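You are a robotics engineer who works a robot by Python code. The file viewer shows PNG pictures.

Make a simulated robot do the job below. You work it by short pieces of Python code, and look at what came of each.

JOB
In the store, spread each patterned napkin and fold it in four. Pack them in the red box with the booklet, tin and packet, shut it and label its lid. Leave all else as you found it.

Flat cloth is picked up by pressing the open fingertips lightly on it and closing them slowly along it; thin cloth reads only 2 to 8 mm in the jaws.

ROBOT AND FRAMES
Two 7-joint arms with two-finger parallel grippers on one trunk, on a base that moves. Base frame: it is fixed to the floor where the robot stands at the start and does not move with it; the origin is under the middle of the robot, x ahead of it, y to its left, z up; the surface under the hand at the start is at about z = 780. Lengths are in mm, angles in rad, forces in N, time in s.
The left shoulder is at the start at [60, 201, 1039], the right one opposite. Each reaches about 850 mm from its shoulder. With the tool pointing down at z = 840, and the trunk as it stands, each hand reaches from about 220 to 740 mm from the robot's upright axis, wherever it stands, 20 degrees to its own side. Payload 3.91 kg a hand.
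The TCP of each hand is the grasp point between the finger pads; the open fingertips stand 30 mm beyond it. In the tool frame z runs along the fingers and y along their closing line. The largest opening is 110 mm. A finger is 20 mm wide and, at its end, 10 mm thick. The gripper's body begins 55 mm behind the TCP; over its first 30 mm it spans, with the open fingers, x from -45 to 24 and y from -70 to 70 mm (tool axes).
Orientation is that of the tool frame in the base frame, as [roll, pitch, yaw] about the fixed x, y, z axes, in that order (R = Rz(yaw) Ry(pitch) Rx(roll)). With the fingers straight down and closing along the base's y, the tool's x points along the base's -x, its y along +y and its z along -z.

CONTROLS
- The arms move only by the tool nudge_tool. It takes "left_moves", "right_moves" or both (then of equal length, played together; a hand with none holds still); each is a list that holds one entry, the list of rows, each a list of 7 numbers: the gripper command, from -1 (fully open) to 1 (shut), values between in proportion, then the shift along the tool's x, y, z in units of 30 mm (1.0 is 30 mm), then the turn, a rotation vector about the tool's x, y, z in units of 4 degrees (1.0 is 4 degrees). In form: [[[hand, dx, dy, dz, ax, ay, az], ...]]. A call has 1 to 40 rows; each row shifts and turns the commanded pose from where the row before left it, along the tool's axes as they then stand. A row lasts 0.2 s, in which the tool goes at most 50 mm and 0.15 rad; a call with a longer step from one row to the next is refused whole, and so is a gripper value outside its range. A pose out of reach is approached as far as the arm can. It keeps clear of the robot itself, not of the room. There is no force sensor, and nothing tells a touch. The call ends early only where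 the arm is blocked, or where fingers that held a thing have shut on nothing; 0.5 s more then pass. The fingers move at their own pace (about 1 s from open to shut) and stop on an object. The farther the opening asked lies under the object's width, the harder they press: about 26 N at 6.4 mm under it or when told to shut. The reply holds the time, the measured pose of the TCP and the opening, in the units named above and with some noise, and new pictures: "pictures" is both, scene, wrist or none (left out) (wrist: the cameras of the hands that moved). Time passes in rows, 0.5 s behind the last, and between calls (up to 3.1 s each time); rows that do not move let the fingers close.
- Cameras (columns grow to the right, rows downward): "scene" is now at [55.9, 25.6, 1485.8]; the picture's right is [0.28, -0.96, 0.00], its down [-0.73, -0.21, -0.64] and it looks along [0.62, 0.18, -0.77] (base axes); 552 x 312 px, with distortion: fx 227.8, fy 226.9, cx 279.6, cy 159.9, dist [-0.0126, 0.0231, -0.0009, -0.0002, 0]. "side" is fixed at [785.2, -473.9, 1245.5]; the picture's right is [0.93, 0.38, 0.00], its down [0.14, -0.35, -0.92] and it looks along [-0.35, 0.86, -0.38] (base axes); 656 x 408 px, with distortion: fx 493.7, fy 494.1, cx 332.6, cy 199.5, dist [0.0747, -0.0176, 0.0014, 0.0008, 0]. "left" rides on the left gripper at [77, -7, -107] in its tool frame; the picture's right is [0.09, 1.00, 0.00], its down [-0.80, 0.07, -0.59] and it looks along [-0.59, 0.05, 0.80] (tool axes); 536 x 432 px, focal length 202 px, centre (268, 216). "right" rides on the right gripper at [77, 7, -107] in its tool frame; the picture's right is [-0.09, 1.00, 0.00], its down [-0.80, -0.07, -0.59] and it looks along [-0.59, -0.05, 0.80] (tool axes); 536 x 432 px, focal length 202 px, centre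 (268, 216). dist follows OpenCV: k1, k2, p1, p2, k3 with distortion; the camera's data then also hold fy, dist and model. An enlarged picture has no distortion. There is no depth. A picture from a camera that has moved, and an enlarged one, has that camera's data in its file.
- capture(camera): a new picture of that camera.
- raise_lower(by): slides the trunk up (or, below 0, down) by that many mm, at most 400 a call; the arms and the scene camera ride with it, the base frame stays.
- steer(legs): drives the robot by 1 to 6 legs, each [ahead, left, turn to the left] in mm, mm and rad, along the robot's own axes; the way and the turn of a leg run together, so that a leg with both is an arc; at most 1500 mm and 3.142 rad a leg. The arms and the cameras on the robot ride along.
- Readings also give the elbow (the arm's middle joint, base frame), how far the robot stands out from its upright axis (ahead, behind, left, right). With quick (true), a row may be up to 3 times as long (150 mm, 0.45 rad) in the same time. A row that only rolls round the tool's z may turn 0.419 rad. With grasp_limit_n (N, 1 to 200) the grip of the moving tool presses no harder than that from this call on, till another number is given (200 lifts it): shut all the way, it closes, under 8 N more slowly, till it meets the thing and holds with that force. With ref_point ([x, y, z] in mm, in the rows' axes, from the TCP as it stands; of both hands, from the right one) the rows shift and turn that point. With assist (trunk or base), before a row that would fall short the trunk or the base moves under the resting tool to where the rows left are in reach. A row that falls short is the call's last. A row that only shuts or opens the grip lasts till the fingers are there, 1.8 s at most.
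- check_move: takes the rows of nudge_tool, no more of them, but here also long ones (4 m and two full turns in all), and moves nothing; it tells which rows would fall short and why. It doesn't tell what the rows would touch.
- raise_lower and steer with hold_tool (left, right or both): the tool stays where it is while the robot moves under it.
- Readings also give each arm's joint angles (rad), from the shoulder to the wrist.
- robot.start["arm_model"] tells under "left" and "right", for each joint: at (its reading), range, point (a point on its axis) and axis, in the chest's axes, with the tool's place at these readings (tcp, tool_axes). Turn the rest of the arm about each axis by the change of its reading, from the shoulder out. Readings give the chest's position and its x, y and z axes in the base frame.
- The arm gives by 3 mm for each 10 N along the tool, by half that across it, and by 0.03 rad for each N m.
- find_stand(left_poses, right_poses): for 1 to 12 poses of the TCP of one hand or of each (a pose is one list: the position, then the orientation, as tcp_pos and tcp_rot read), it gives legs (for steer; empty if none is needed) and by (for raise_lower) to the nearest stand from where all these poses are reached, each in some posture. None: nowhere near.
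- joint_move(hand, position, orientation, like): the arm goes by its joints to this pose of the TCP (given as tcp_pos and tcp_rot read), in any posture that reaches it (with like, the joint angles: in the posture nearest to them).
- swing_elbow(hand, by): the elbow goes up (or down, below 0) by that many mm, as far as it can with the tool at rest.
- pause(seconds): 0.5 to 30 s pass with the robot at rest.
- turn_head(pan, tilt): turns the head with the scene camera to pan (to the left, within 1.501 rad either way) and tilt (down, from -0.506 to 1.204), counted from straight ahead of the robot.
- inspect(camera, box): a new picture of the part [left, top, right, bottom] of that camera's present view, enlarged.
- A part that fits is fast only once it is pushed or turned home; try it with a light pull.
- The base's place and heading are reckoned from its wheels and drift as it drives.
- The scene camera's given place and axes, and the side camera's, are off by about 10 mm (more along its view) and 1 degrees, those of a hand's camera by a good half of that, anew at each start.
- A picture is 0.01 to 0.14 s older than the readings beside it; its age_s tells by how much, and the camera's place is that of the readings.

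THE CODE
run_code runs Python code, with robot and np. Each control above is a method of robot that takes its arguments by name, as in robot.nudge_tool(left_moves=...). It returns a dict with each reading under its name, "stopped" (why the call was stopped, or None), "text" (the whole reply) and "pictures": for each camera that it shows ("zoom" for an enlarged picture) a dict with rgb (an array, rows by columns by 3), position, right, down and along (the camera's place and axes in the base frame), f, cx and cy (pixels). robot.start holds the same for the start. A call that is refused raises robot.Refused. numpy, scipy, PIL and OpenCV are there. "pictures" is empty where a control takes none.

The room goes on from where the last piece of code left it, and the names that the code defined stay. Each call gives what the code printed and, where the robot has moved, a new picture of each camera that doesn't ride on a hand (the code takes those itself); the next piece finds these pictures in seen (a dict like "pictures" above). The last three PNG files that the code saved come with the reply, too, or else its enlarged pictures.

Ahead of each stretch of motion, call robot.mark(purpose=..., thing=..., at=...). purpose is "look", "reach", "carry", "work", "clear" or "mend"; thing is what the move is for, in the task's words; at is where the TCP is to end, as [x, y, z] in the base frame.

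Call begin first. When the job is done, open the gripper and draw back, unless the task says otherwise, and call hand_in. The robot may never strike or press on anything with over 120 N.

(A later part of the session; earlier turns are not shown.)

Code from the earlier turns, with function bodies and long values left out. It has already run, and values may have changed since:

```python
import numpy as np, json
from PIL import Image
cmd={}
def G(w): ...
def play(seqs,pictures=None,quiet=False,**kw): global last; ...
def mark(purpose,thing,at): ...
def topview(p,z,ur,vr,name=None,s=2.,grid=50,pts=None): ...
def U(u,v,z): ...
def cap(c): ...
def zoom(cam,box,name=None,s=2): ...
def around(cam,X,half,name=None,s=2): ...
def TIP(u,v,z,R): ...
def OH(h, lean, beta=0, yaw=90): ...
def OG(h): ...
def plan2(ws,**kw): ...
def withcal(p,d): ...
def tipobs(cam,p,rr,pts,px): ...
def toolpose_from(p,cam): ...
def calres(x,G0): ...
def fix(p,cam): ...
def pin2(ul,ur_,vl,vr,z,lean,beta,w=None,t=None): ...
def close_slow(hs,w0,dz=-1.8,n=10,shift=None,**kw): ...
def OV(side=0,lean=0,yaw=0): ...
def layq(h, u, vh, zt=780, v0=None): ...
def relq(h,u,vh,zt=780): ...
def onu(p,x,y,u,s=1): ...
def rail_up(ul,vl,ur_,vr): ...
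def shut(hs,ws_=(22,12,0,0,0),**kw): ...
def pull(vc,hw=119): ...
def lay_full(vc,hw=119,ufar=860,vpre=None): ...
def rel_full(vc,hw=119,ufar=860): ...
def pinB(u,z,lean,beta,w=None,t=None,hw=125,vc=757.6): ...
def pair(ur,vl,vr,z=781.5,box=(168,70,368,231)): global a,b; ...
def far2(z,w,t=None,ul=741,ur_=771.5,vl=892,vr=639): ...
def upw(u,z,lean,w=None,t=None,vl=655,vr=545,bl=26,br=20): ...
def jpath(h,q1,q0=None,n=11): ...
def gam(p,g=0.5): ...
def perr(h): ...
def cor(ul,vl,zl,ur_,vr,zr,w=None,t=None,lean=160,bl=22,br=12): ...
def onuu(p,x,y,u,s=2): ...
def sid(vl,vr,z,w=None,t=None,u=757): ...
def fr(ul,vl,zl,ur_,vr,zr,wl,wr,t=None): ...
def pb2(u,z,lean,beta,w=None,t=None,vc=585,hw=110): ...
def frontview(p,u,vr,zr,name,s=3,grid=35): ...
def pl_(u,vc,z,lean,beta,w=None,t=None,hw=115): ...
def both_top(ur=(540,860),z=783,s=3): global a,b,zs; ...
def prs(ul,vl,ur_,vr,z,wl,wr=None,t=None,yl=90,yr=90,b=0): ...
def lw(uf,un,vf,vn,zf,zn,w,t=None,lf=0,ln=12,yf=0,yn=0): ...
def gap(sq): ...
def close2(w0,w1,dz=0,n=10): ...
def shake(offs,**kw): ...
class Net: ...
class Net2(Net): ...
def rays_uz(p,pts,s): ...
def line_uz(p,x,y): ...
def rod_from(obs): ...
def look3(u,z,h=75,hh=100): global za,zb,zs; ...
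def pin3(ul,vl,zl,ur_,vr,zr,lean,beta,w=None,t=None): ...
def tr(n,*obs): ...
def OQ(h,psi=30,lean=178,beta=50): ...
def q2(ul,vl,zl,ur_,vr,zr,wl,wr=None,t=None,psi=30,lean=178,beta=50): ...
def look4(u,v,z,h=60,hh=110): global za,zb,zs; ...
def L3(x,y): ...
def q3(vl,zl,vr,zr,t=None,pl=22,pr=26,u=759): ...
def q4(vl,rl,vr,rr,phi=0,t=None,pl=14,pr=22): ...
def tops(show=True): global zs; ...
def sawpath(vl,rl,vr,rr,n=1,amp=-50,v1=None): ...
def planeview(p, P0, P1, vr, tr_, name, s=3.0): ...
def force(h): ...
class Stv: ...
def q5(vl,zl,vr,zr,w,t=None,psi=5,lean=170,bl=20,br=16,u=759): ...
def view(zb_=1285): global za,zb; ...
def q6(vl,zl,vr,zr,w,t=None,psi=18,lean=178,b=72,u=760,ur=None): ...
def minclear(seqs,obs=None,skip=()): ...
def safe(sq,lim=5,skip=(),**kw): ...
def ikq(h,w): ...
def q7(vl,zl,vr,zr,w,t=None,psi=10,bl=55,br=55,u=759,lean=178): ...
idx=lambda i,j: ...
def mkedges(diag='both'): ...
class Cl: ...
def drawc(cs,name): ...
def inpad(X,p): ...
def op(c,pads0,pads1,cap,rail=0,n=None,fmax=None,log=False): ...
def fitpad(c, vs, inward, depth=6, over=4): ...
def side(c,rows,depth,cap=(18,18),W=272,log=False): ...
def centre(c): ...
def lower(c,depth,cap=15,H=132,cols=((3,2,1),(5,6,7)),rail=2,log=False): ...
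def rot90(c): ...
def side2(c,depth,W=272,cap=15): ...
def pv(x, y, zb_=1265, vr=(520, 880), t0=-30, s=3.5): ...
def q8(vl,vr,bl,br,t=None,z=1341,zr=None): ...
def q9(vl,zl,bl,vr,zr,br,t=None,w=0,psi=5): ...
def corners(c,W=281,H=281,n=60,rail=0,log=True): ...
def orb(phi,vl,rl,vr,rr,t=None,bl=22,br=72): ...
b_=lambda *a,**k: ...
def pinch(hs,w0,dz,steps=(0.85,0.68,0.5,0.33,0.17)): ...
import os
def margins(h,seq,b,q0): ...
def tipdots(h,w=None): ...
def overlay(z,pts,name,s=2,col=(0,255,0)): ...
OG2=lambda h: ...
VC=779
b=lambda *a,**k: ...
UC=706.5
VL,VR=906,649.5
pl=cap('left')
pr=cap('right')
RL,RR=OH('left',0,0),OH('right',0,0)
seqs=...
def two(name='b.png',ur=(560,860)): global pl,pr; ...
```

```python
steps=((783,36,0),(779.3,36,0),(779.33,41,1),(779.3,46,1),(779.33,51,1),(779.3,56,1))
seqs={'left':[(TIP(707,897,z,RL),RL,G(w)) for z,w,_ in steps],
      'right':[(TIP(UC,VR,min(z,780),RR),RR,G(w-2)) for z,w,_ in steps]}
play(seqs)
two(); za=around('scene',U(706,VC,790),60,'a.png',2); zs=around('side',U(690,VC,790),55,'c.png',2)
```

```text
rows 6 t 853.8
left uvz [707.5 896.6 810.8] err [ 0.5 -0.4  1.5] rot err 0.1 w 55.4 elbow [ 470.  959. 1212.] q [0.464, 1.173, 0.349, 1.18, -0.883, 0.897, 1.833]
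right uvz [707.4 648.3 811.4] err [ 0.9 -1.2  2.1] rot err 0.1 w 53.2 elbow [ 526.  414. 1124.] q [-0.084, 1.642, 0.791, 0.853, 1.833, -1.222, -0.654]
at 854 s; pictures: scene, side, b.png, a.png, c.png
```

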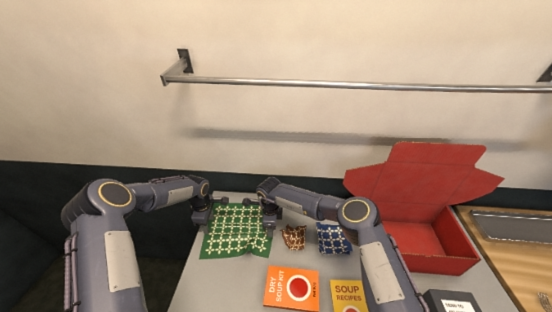

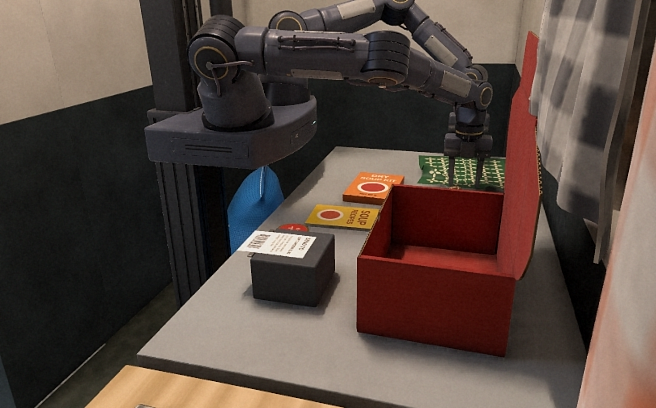

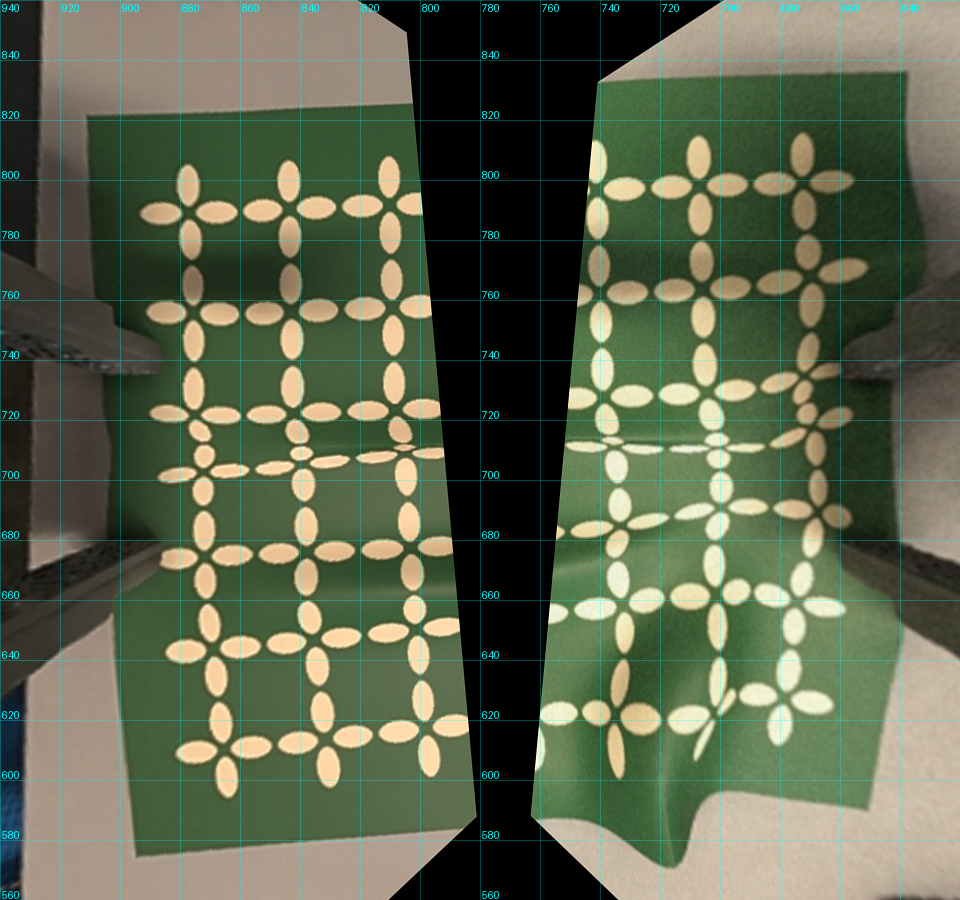

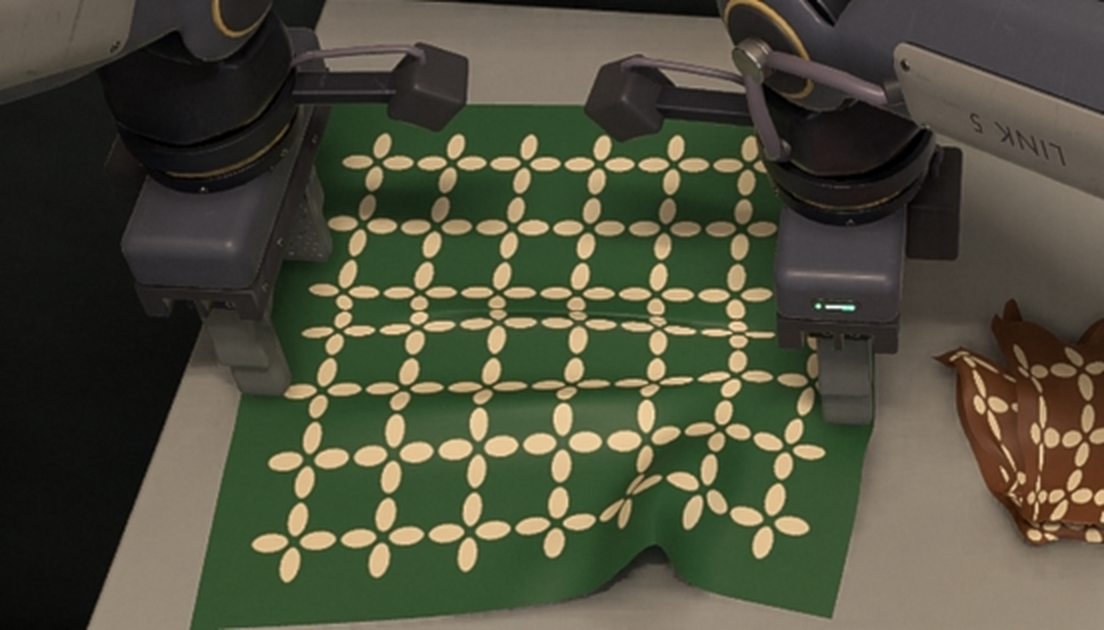

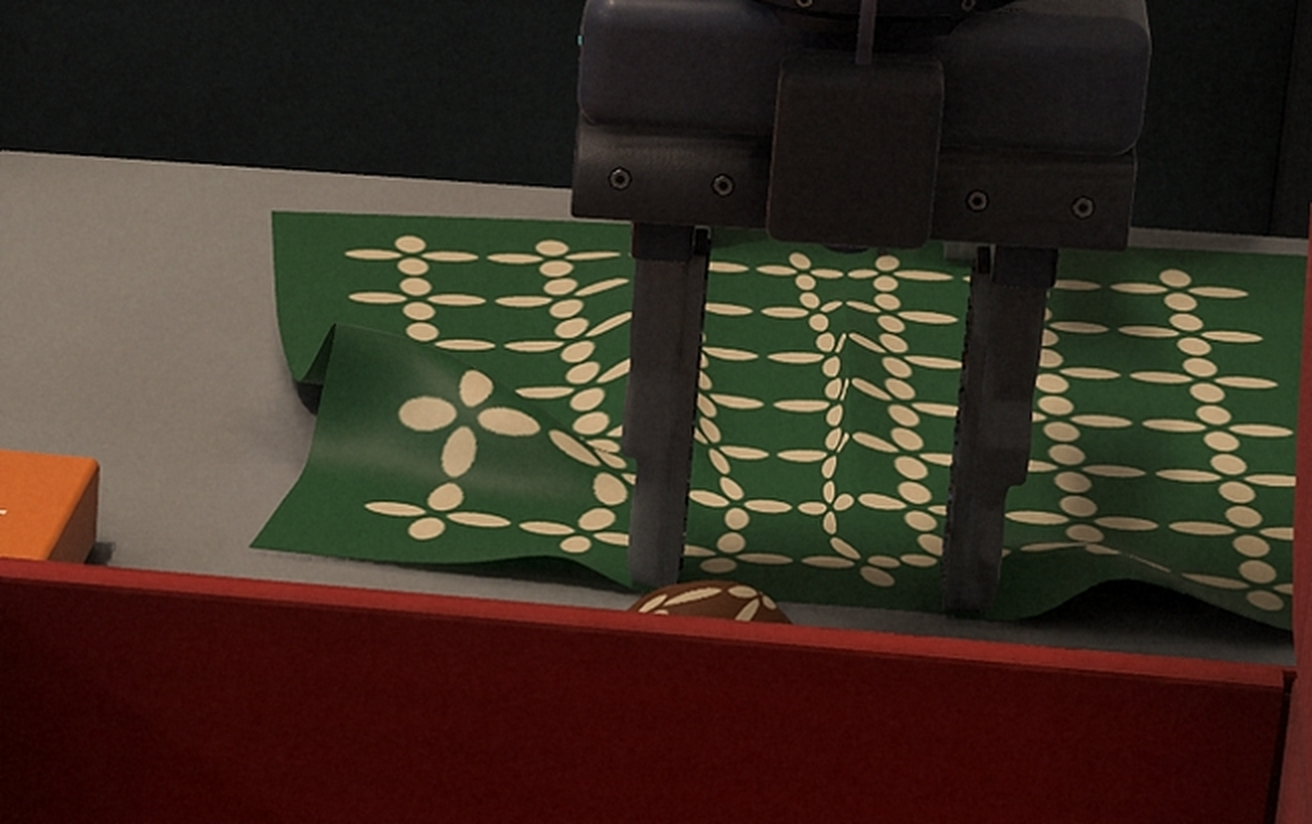

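```python
steps=((779.0,60),(779.03,64),(779.0,68),(779.03,72))
seqs={'left':[(TIP(707,897,z,RL),RL,G(w)) for z,w in steps],
      'right':[(TIP(UC,VR,z+0.4,RR),RR,G(w-2)) for z,w in steps]}
play(seqs)
two(); za=around('scene',U(706,VC,790),60,'a.png',2); zs=around('side',U(690,VC,790),55,'c.png',2)
```

```text
rows 4 t 854.8
left uvz [707.4 896.8 810.8] err [ 0.4 -0.2  1.8] rot err 0.3 w 71.4 elbow [ 469.  960. 1212.] q [0.468, 1.173, 0.351, 1.18, -0.88, 0.897, 1.829]
right uvz [707.6 648.4 811.4] err [ 1.1 -1.1  2. ] rot err 0.1 w 69.7 elbow [ 526.  414. 1124.] q [-0.084, 1.642, 0.791, 0.852, 1.834, -1.222, -0.656]
at 855 s; pictures: scene, side, b.png, a.png, c.png
```

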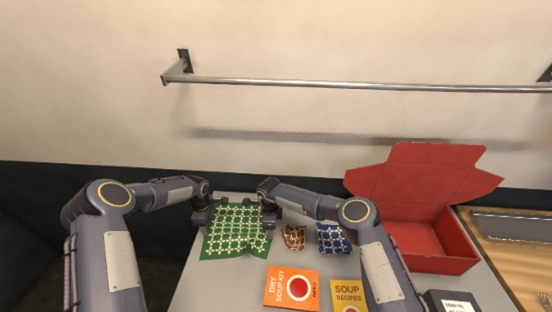

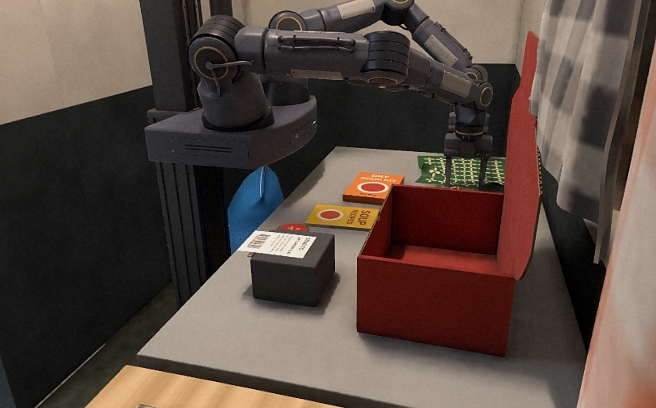

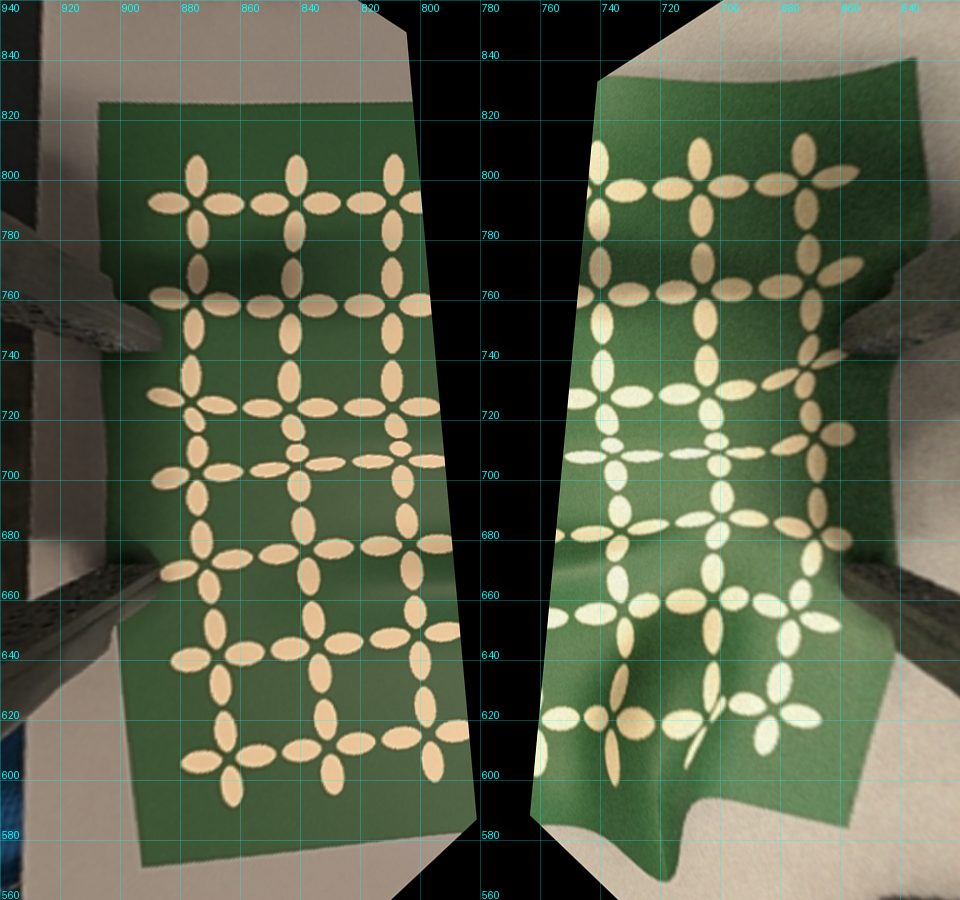

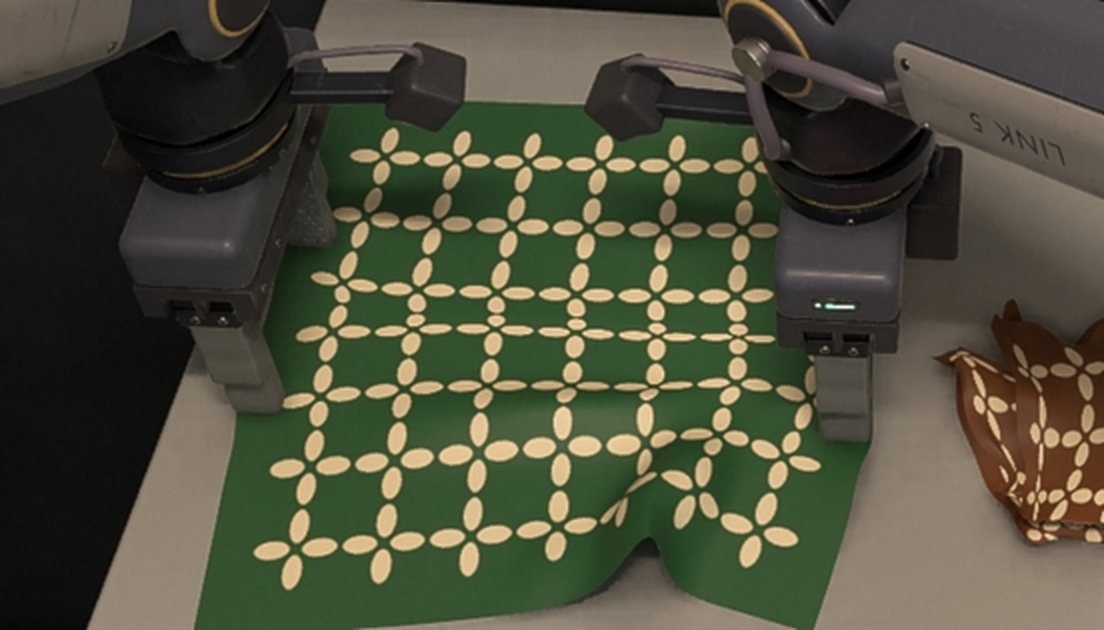

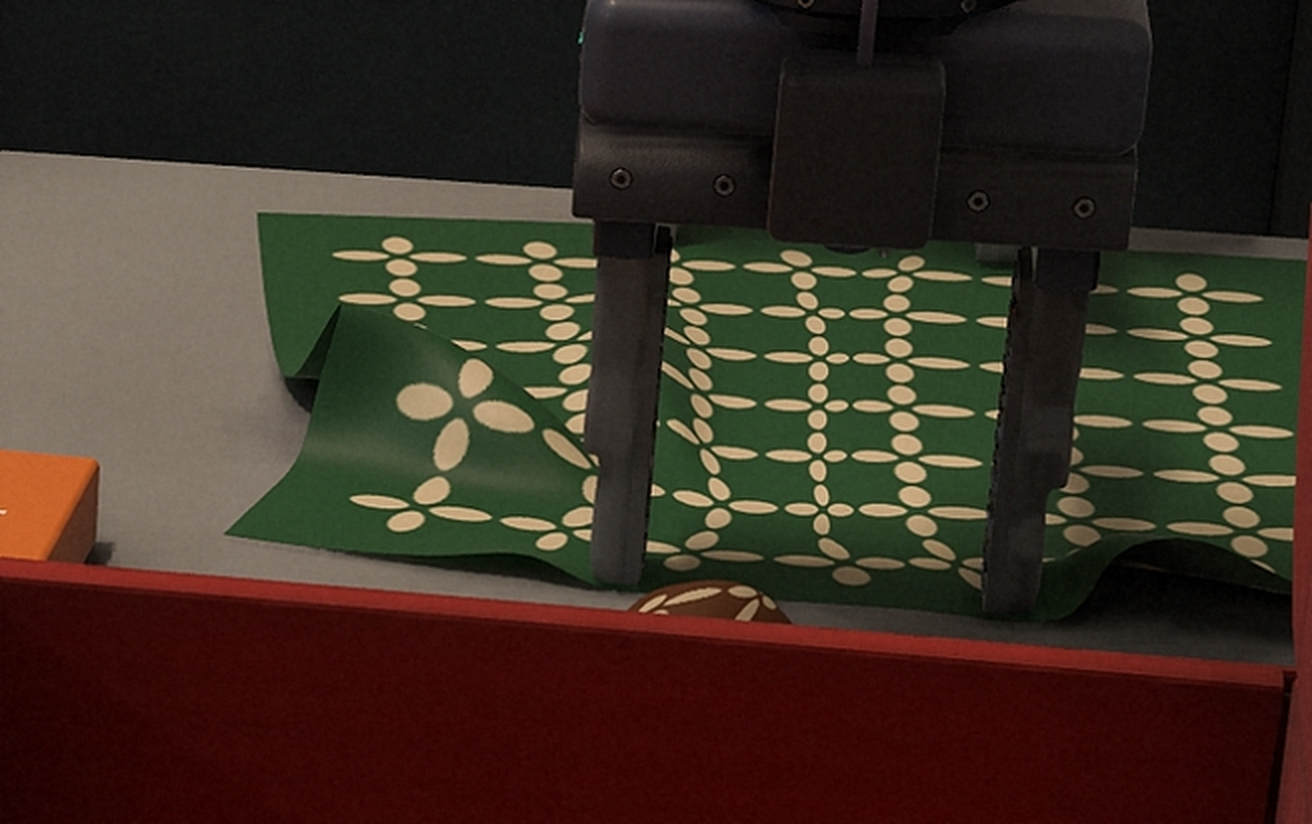

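```python
mark('mend','green napkin: undo the pleat',TIP(703,806,800,OH('left',0,28)))
ws=[pin2(707,UC,897,VR,797,0,0,70),pin2(705,705,860,685,812,0,16,52),pin2(703,703,806,734,806,0,31,38,t=2)]
ws[0]['left']['w']=72 if 'w' in ws[0]['left'] else None
ws=[pin2(707,UC,897,VR,797,0,0,71),pin2(705,705,864,680,814,0,16,52),pin2(703,703,808,732,806,0,31,38,t=2)]
sq=plan2(ws,v=25)
print(gap(sq)); safe(sq)
two(); za=around('scene',U(706,VC,790),60,'a.png',2); zs=around('side',U(690,VC,790),55,'c.png',2)
```

```text
[48. 50. 55. 58. 50. 36. 28.]
7 rows: every row is in reach
min clearance 60 ('right', 'brown', 6)
rows 7 t 856.9
left uvz [703.  823.5 832.6] err [0.  0.1 0.9] rot err 0.1 w 37.5 elbow [ 442. 1007. 1166.] q [0.674, 1.258, 0.67, 1.154, -0.562, 0.976, 1.522]
right uvz [703.7 714.6 832.1] err [ 0.7 -1.9  0.4] rot err 0.3 w 38.1 elbow [ 524.  364. 1086.] q [0.098, 1.696, 1.023, 0.974, 1.948, -0.913, -0.808]
at 857 s; pictures: scene, side, b.png, a.png, c.png
```

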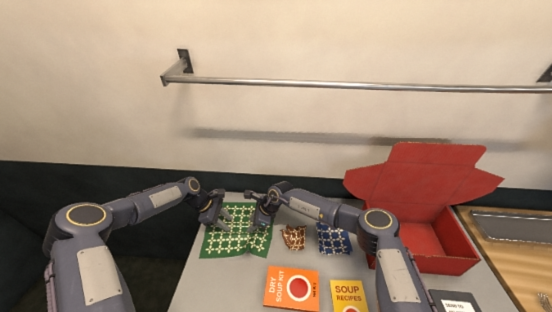

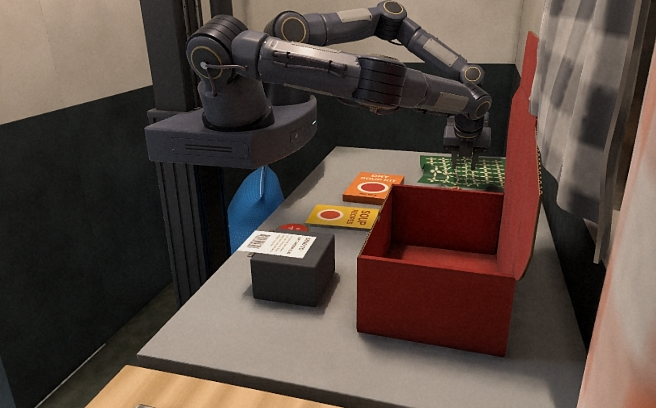

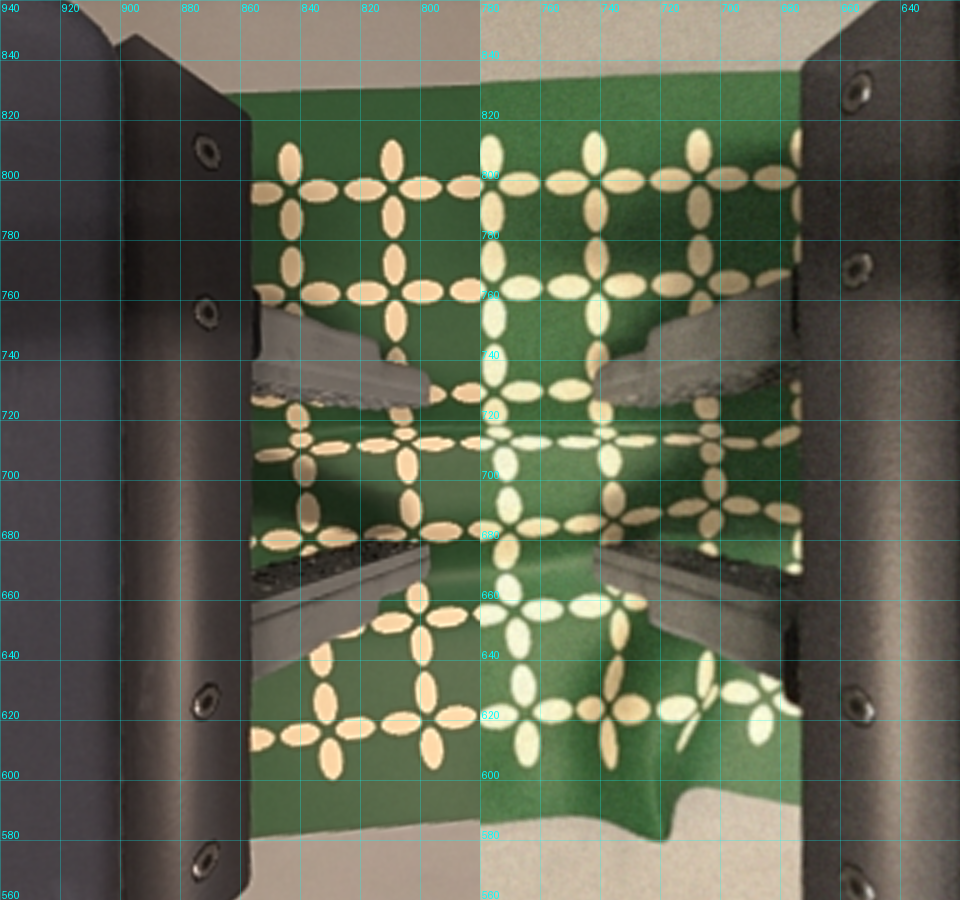

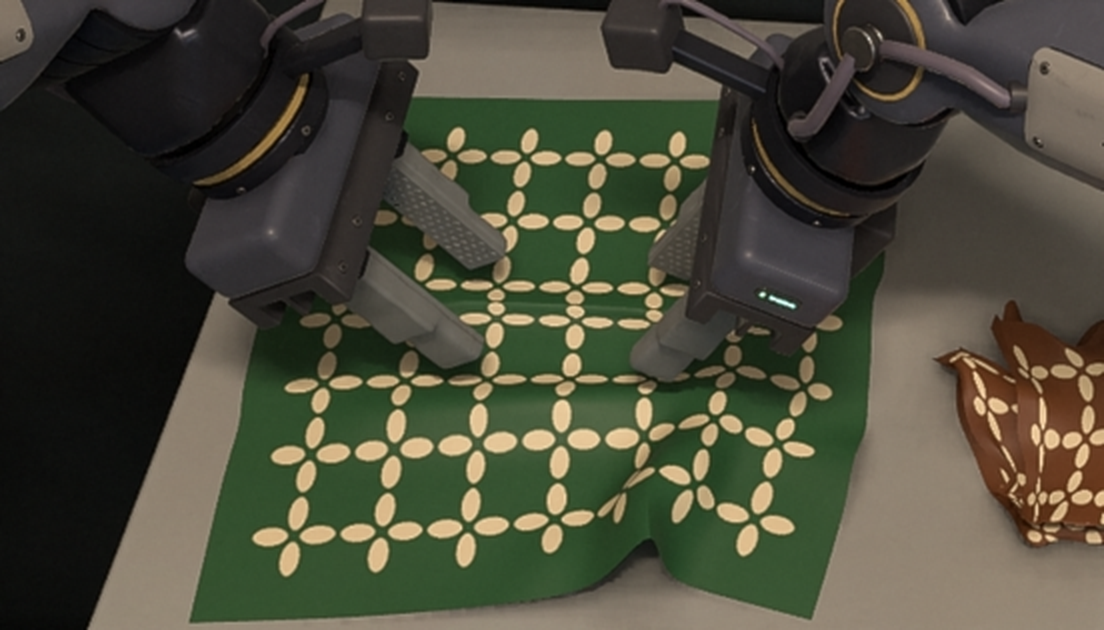

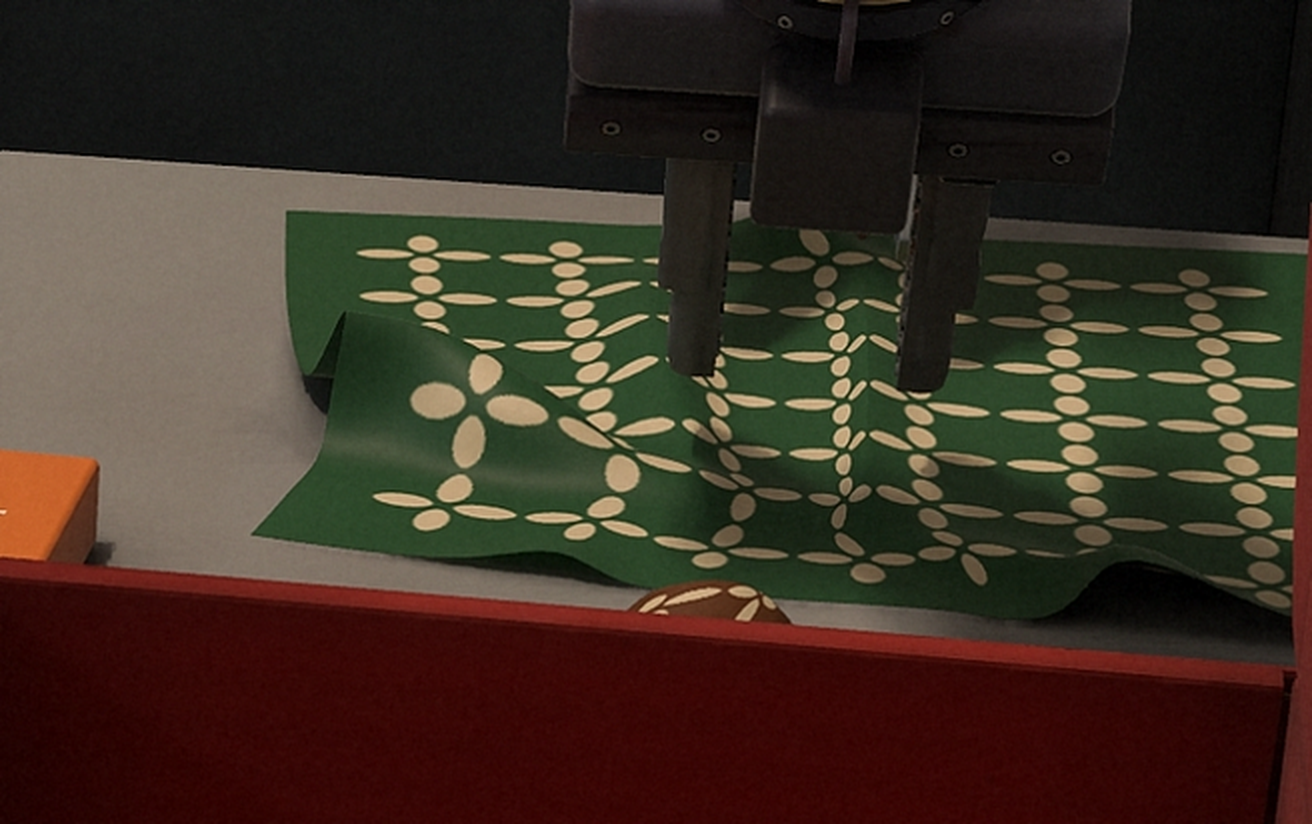

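```python
RL,RR=OH('left',0,31),OH('right',0,31)
steps=((794,40),(787.5,40),(784,40),(784.03,45),(784,50),(784.03,55),(784,60),(784.03,65))
seqs={'left':[(TIP(706,806,z,RL),RL,G(w)) for z,w in steps],
      'right':[(TIP(706.5,734,z+0.4,RR),RR,G(w)) for z,w in steps]}
print(gap(seqs)); play(seqs)
two(); za=around('scene',U(706,VC,790),60,'a.png',2); zs=around('side',U(690,VC,790),55,'c.png',2)
```

```text
[24. 24. 24. 24. 24. 24. 24. 24.]
rows 8 t 858.7
left uvz [706.7 820.9 811.6] err [ 0.7 -0.6  1.9] rot err 0.3 w 64.1 elbow [ 448. 1002. 1150.] q [0.663, 1.311, 0.656, 1.103, -0.56, 0.965, 1.494]
right uvz [707.4 717.  812. ] err [ 0.9 -1.5  1.9] rot err 0.3 w 65.0 elbow [ 521.  371. 1072.] q [0.091, 1.745, 1.023, 0.916, 1.946, -0.894, -0.855]
at 859 s; pictures: scene, side, b.png, a.png, c.png
```

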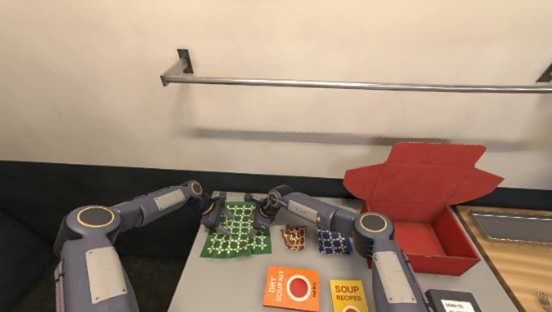

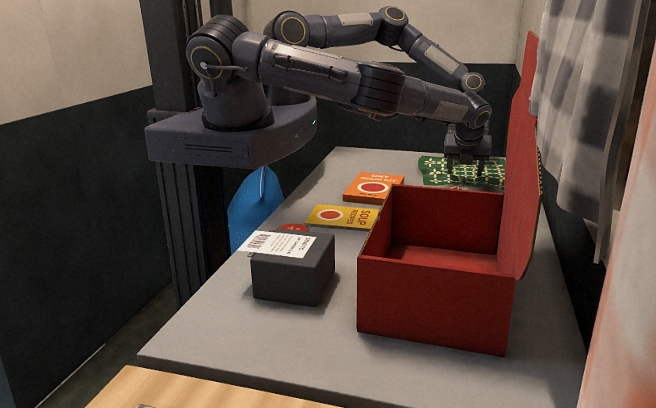

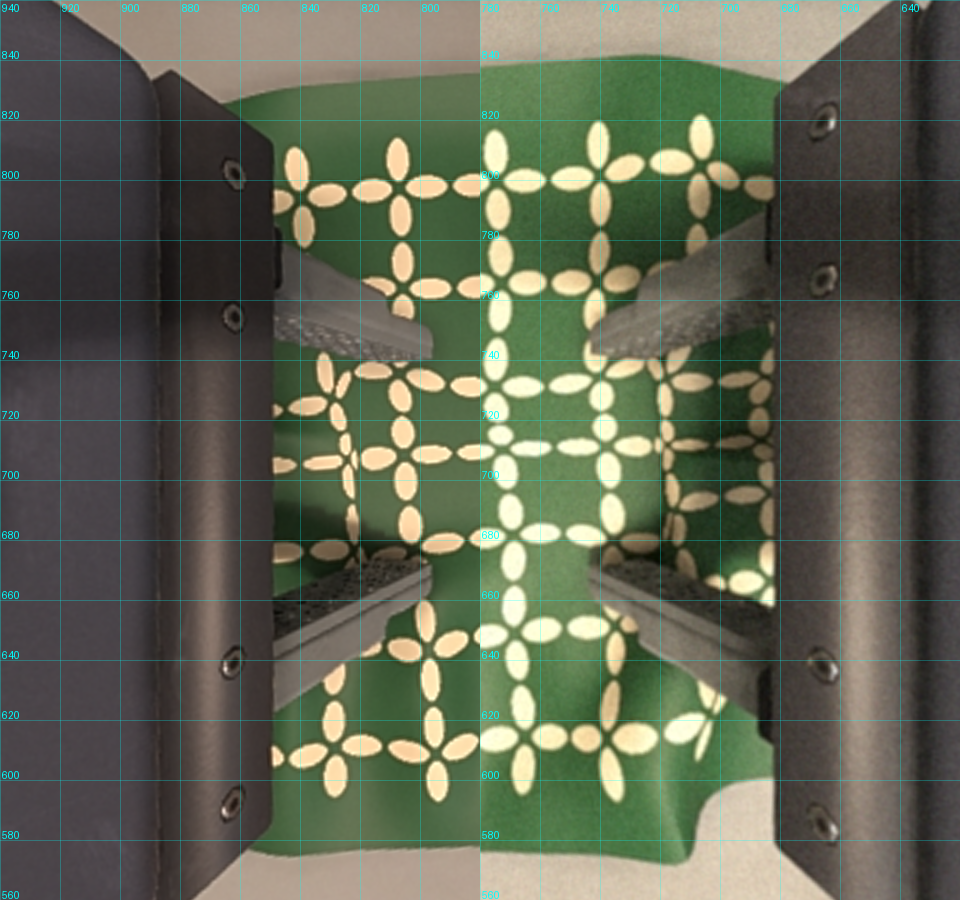

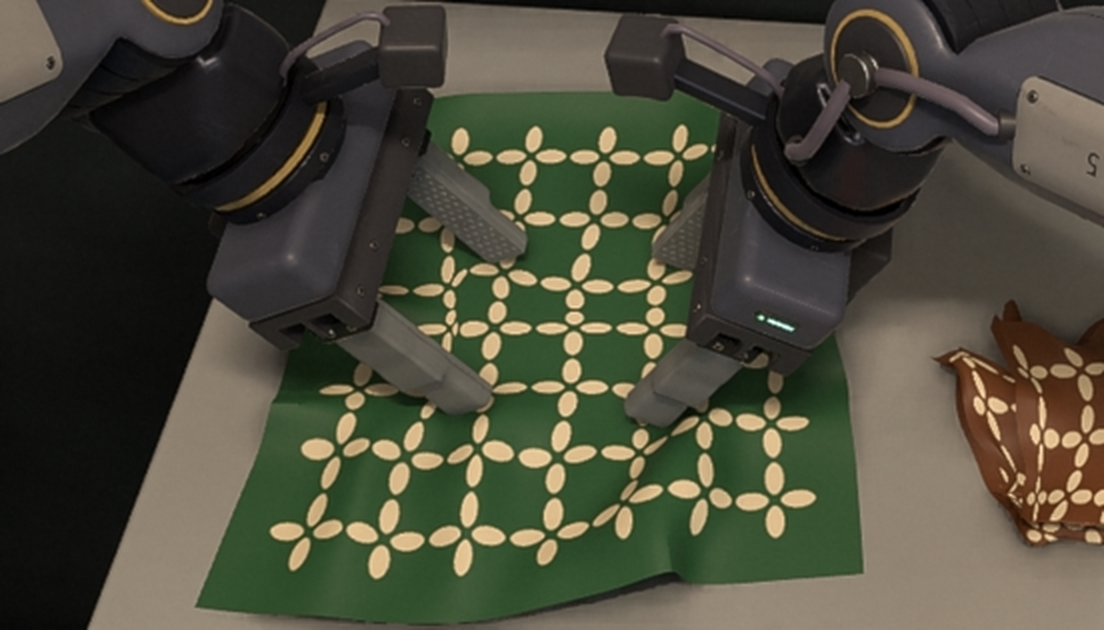

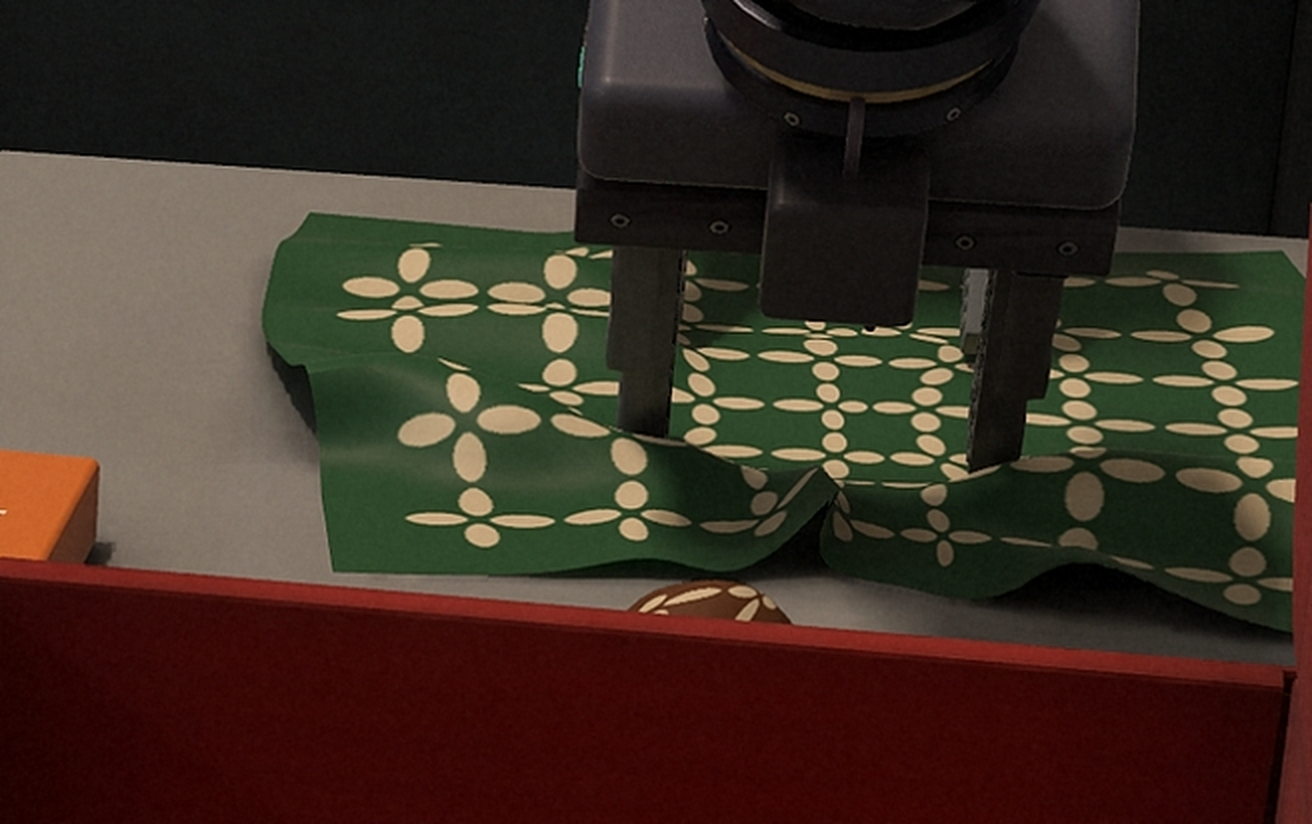

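```python
mark('reach','green napkin: first fold',TIP(706,890,830,OH('left',0,0)))
ws=[pin2(706,706.5,812,728,806,0,31,65),pin2(706,706.5,856,688,828,0,16,65),pin2(706,706,889,662,832,0,0,65,t=2)]
sq=plan2(ws,v=25)
print(gap(sq)); safe(sq)
two(); za=around('scene',U(706,VC,790),60,'a.png',2); zs=around('side',U(690,VC,790),55,'c.png',2)
```

```text
[37. 45. 45. 41. 35. 29. 27.]
7 rows: every row is in reach
min clearance 60 ('right', 'brown', 0)
rows 7 t 861.3
left uvz [706.1 888.8 862.5] err [ 0.1 -0.2  0.5] rot err 0.1 w 64.4 elbow [ 457.  959. 1248.] q [0.447, 1.063, 0.387, 1.248, -0.862, 0.962, 1.854]
right uvz [706.5 660.2 862.2] err [ 0.5 -1.8  0.2] rot err 0.2 w 65.5 elbow [ 525.  416. 1153.] q [-0.119, 1.562, 0.824, 0.883, 1.864, -1.295, -0.628]
at 861 s; pictures: scene, side, b.png, a.png, c.png
```

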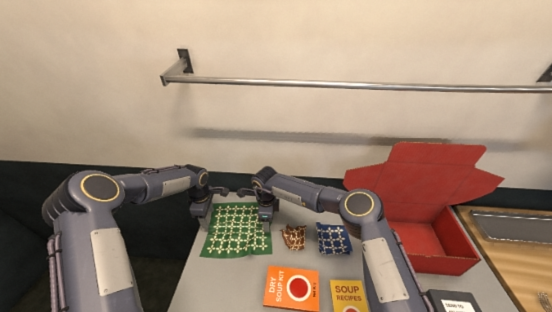

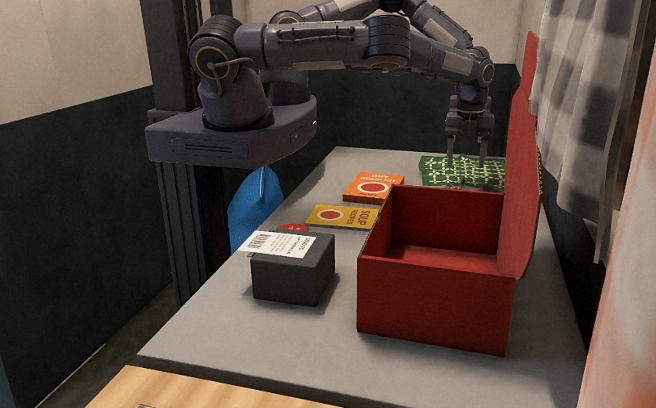

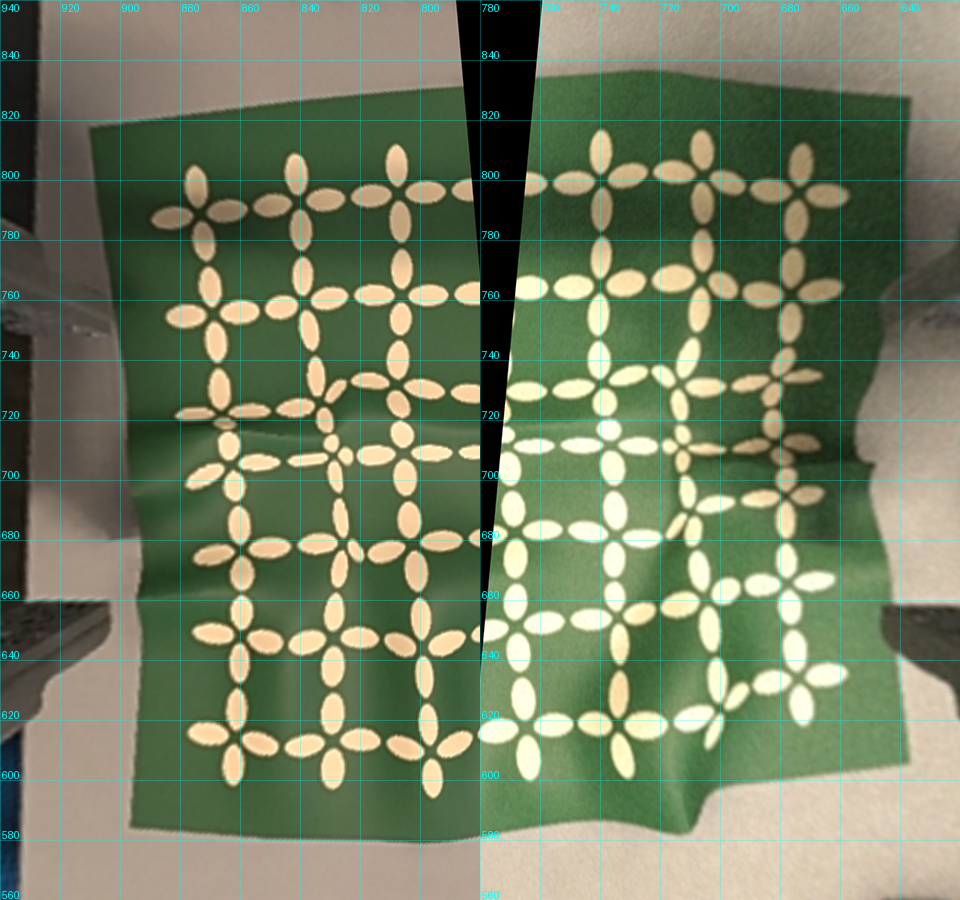

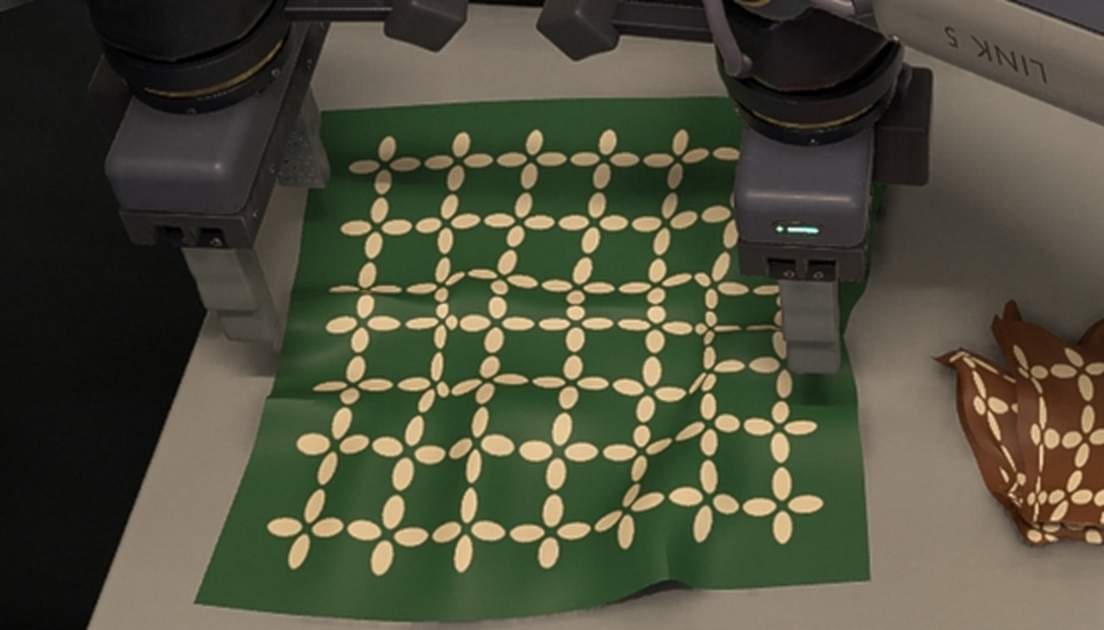

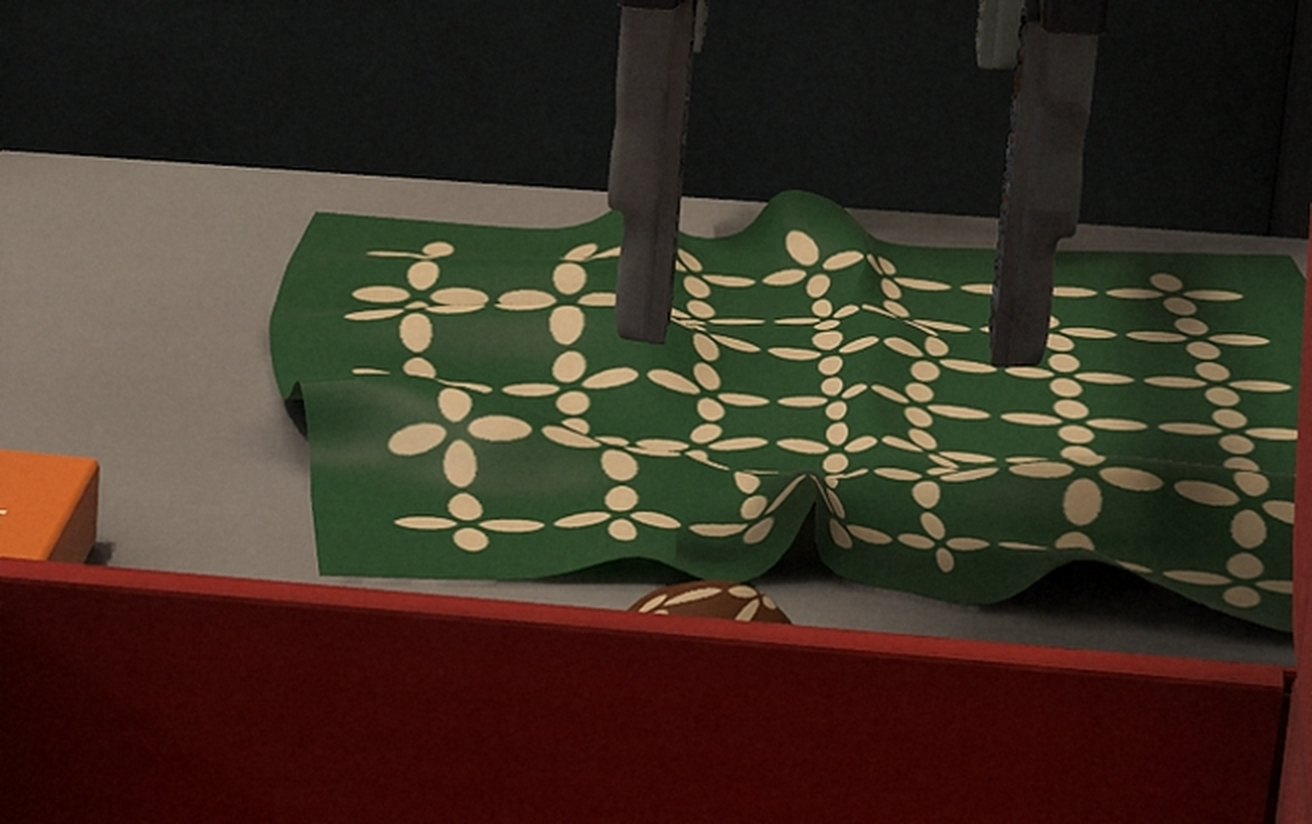

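```python
RL,RR=OH('left',0,0),OH('right',0,0)
ws=[pin2(700.5,705,886,667,805,0,0,50),pin2(700.5,705,886,667,787,0,0,48,t=1.5),pin2(700.5,705,886,667,781.5,0,0,48,t=1.2)]
sq=plan2(ws,v=22)
for h,R_,u,v in (('left',RL,700.5,886),('right',RR,705,667)):
    sq[h]+=[(TIP(u,v,z,R_),R_,G(w)) for z,w in ((780.5,44),(780.3,40),(780.5,36),(780.3,32),(780.5,28))]
print(gap(sq)); mark('work','green napkin: first fold',TIP(700.5,886,781,RL)); safe(sq)
zl=zoom('left',[168,90,368,250],'a.png',2); zr=zoom('right',[168,90,368,250],'b.png',2); zs=around('side',U(690,VC,790),55,'c.png',2)
```

```text
[20. 20. 20. 20. 20. 20. 20. 20. 20.]
9 rows: every row is in reach
min clearance 64 ('right', 'brown', 5)
rows 9 t 864.5
left uvz [700.2 886.1 810.9] err [-0.3  0.1  0.4] rot err 0.4 w 26.9 elbow [ 469.  956. 1218.] q [0.452, 1.159, 0.337, 1.227, -0.883, 0.873, 1.866]
right uvz [705.4 665.5 811.4] err [ 0.4 -1.5  0.9] rot err 0.1 w 26.9 elbow [ 524.  430. 1121.] q [-0.126, 1.667, 0.798, 0.803, 1.84, -1.234, -0.653]
at 865 s; pictures: scene, side, a.png, b.png, c.png
```

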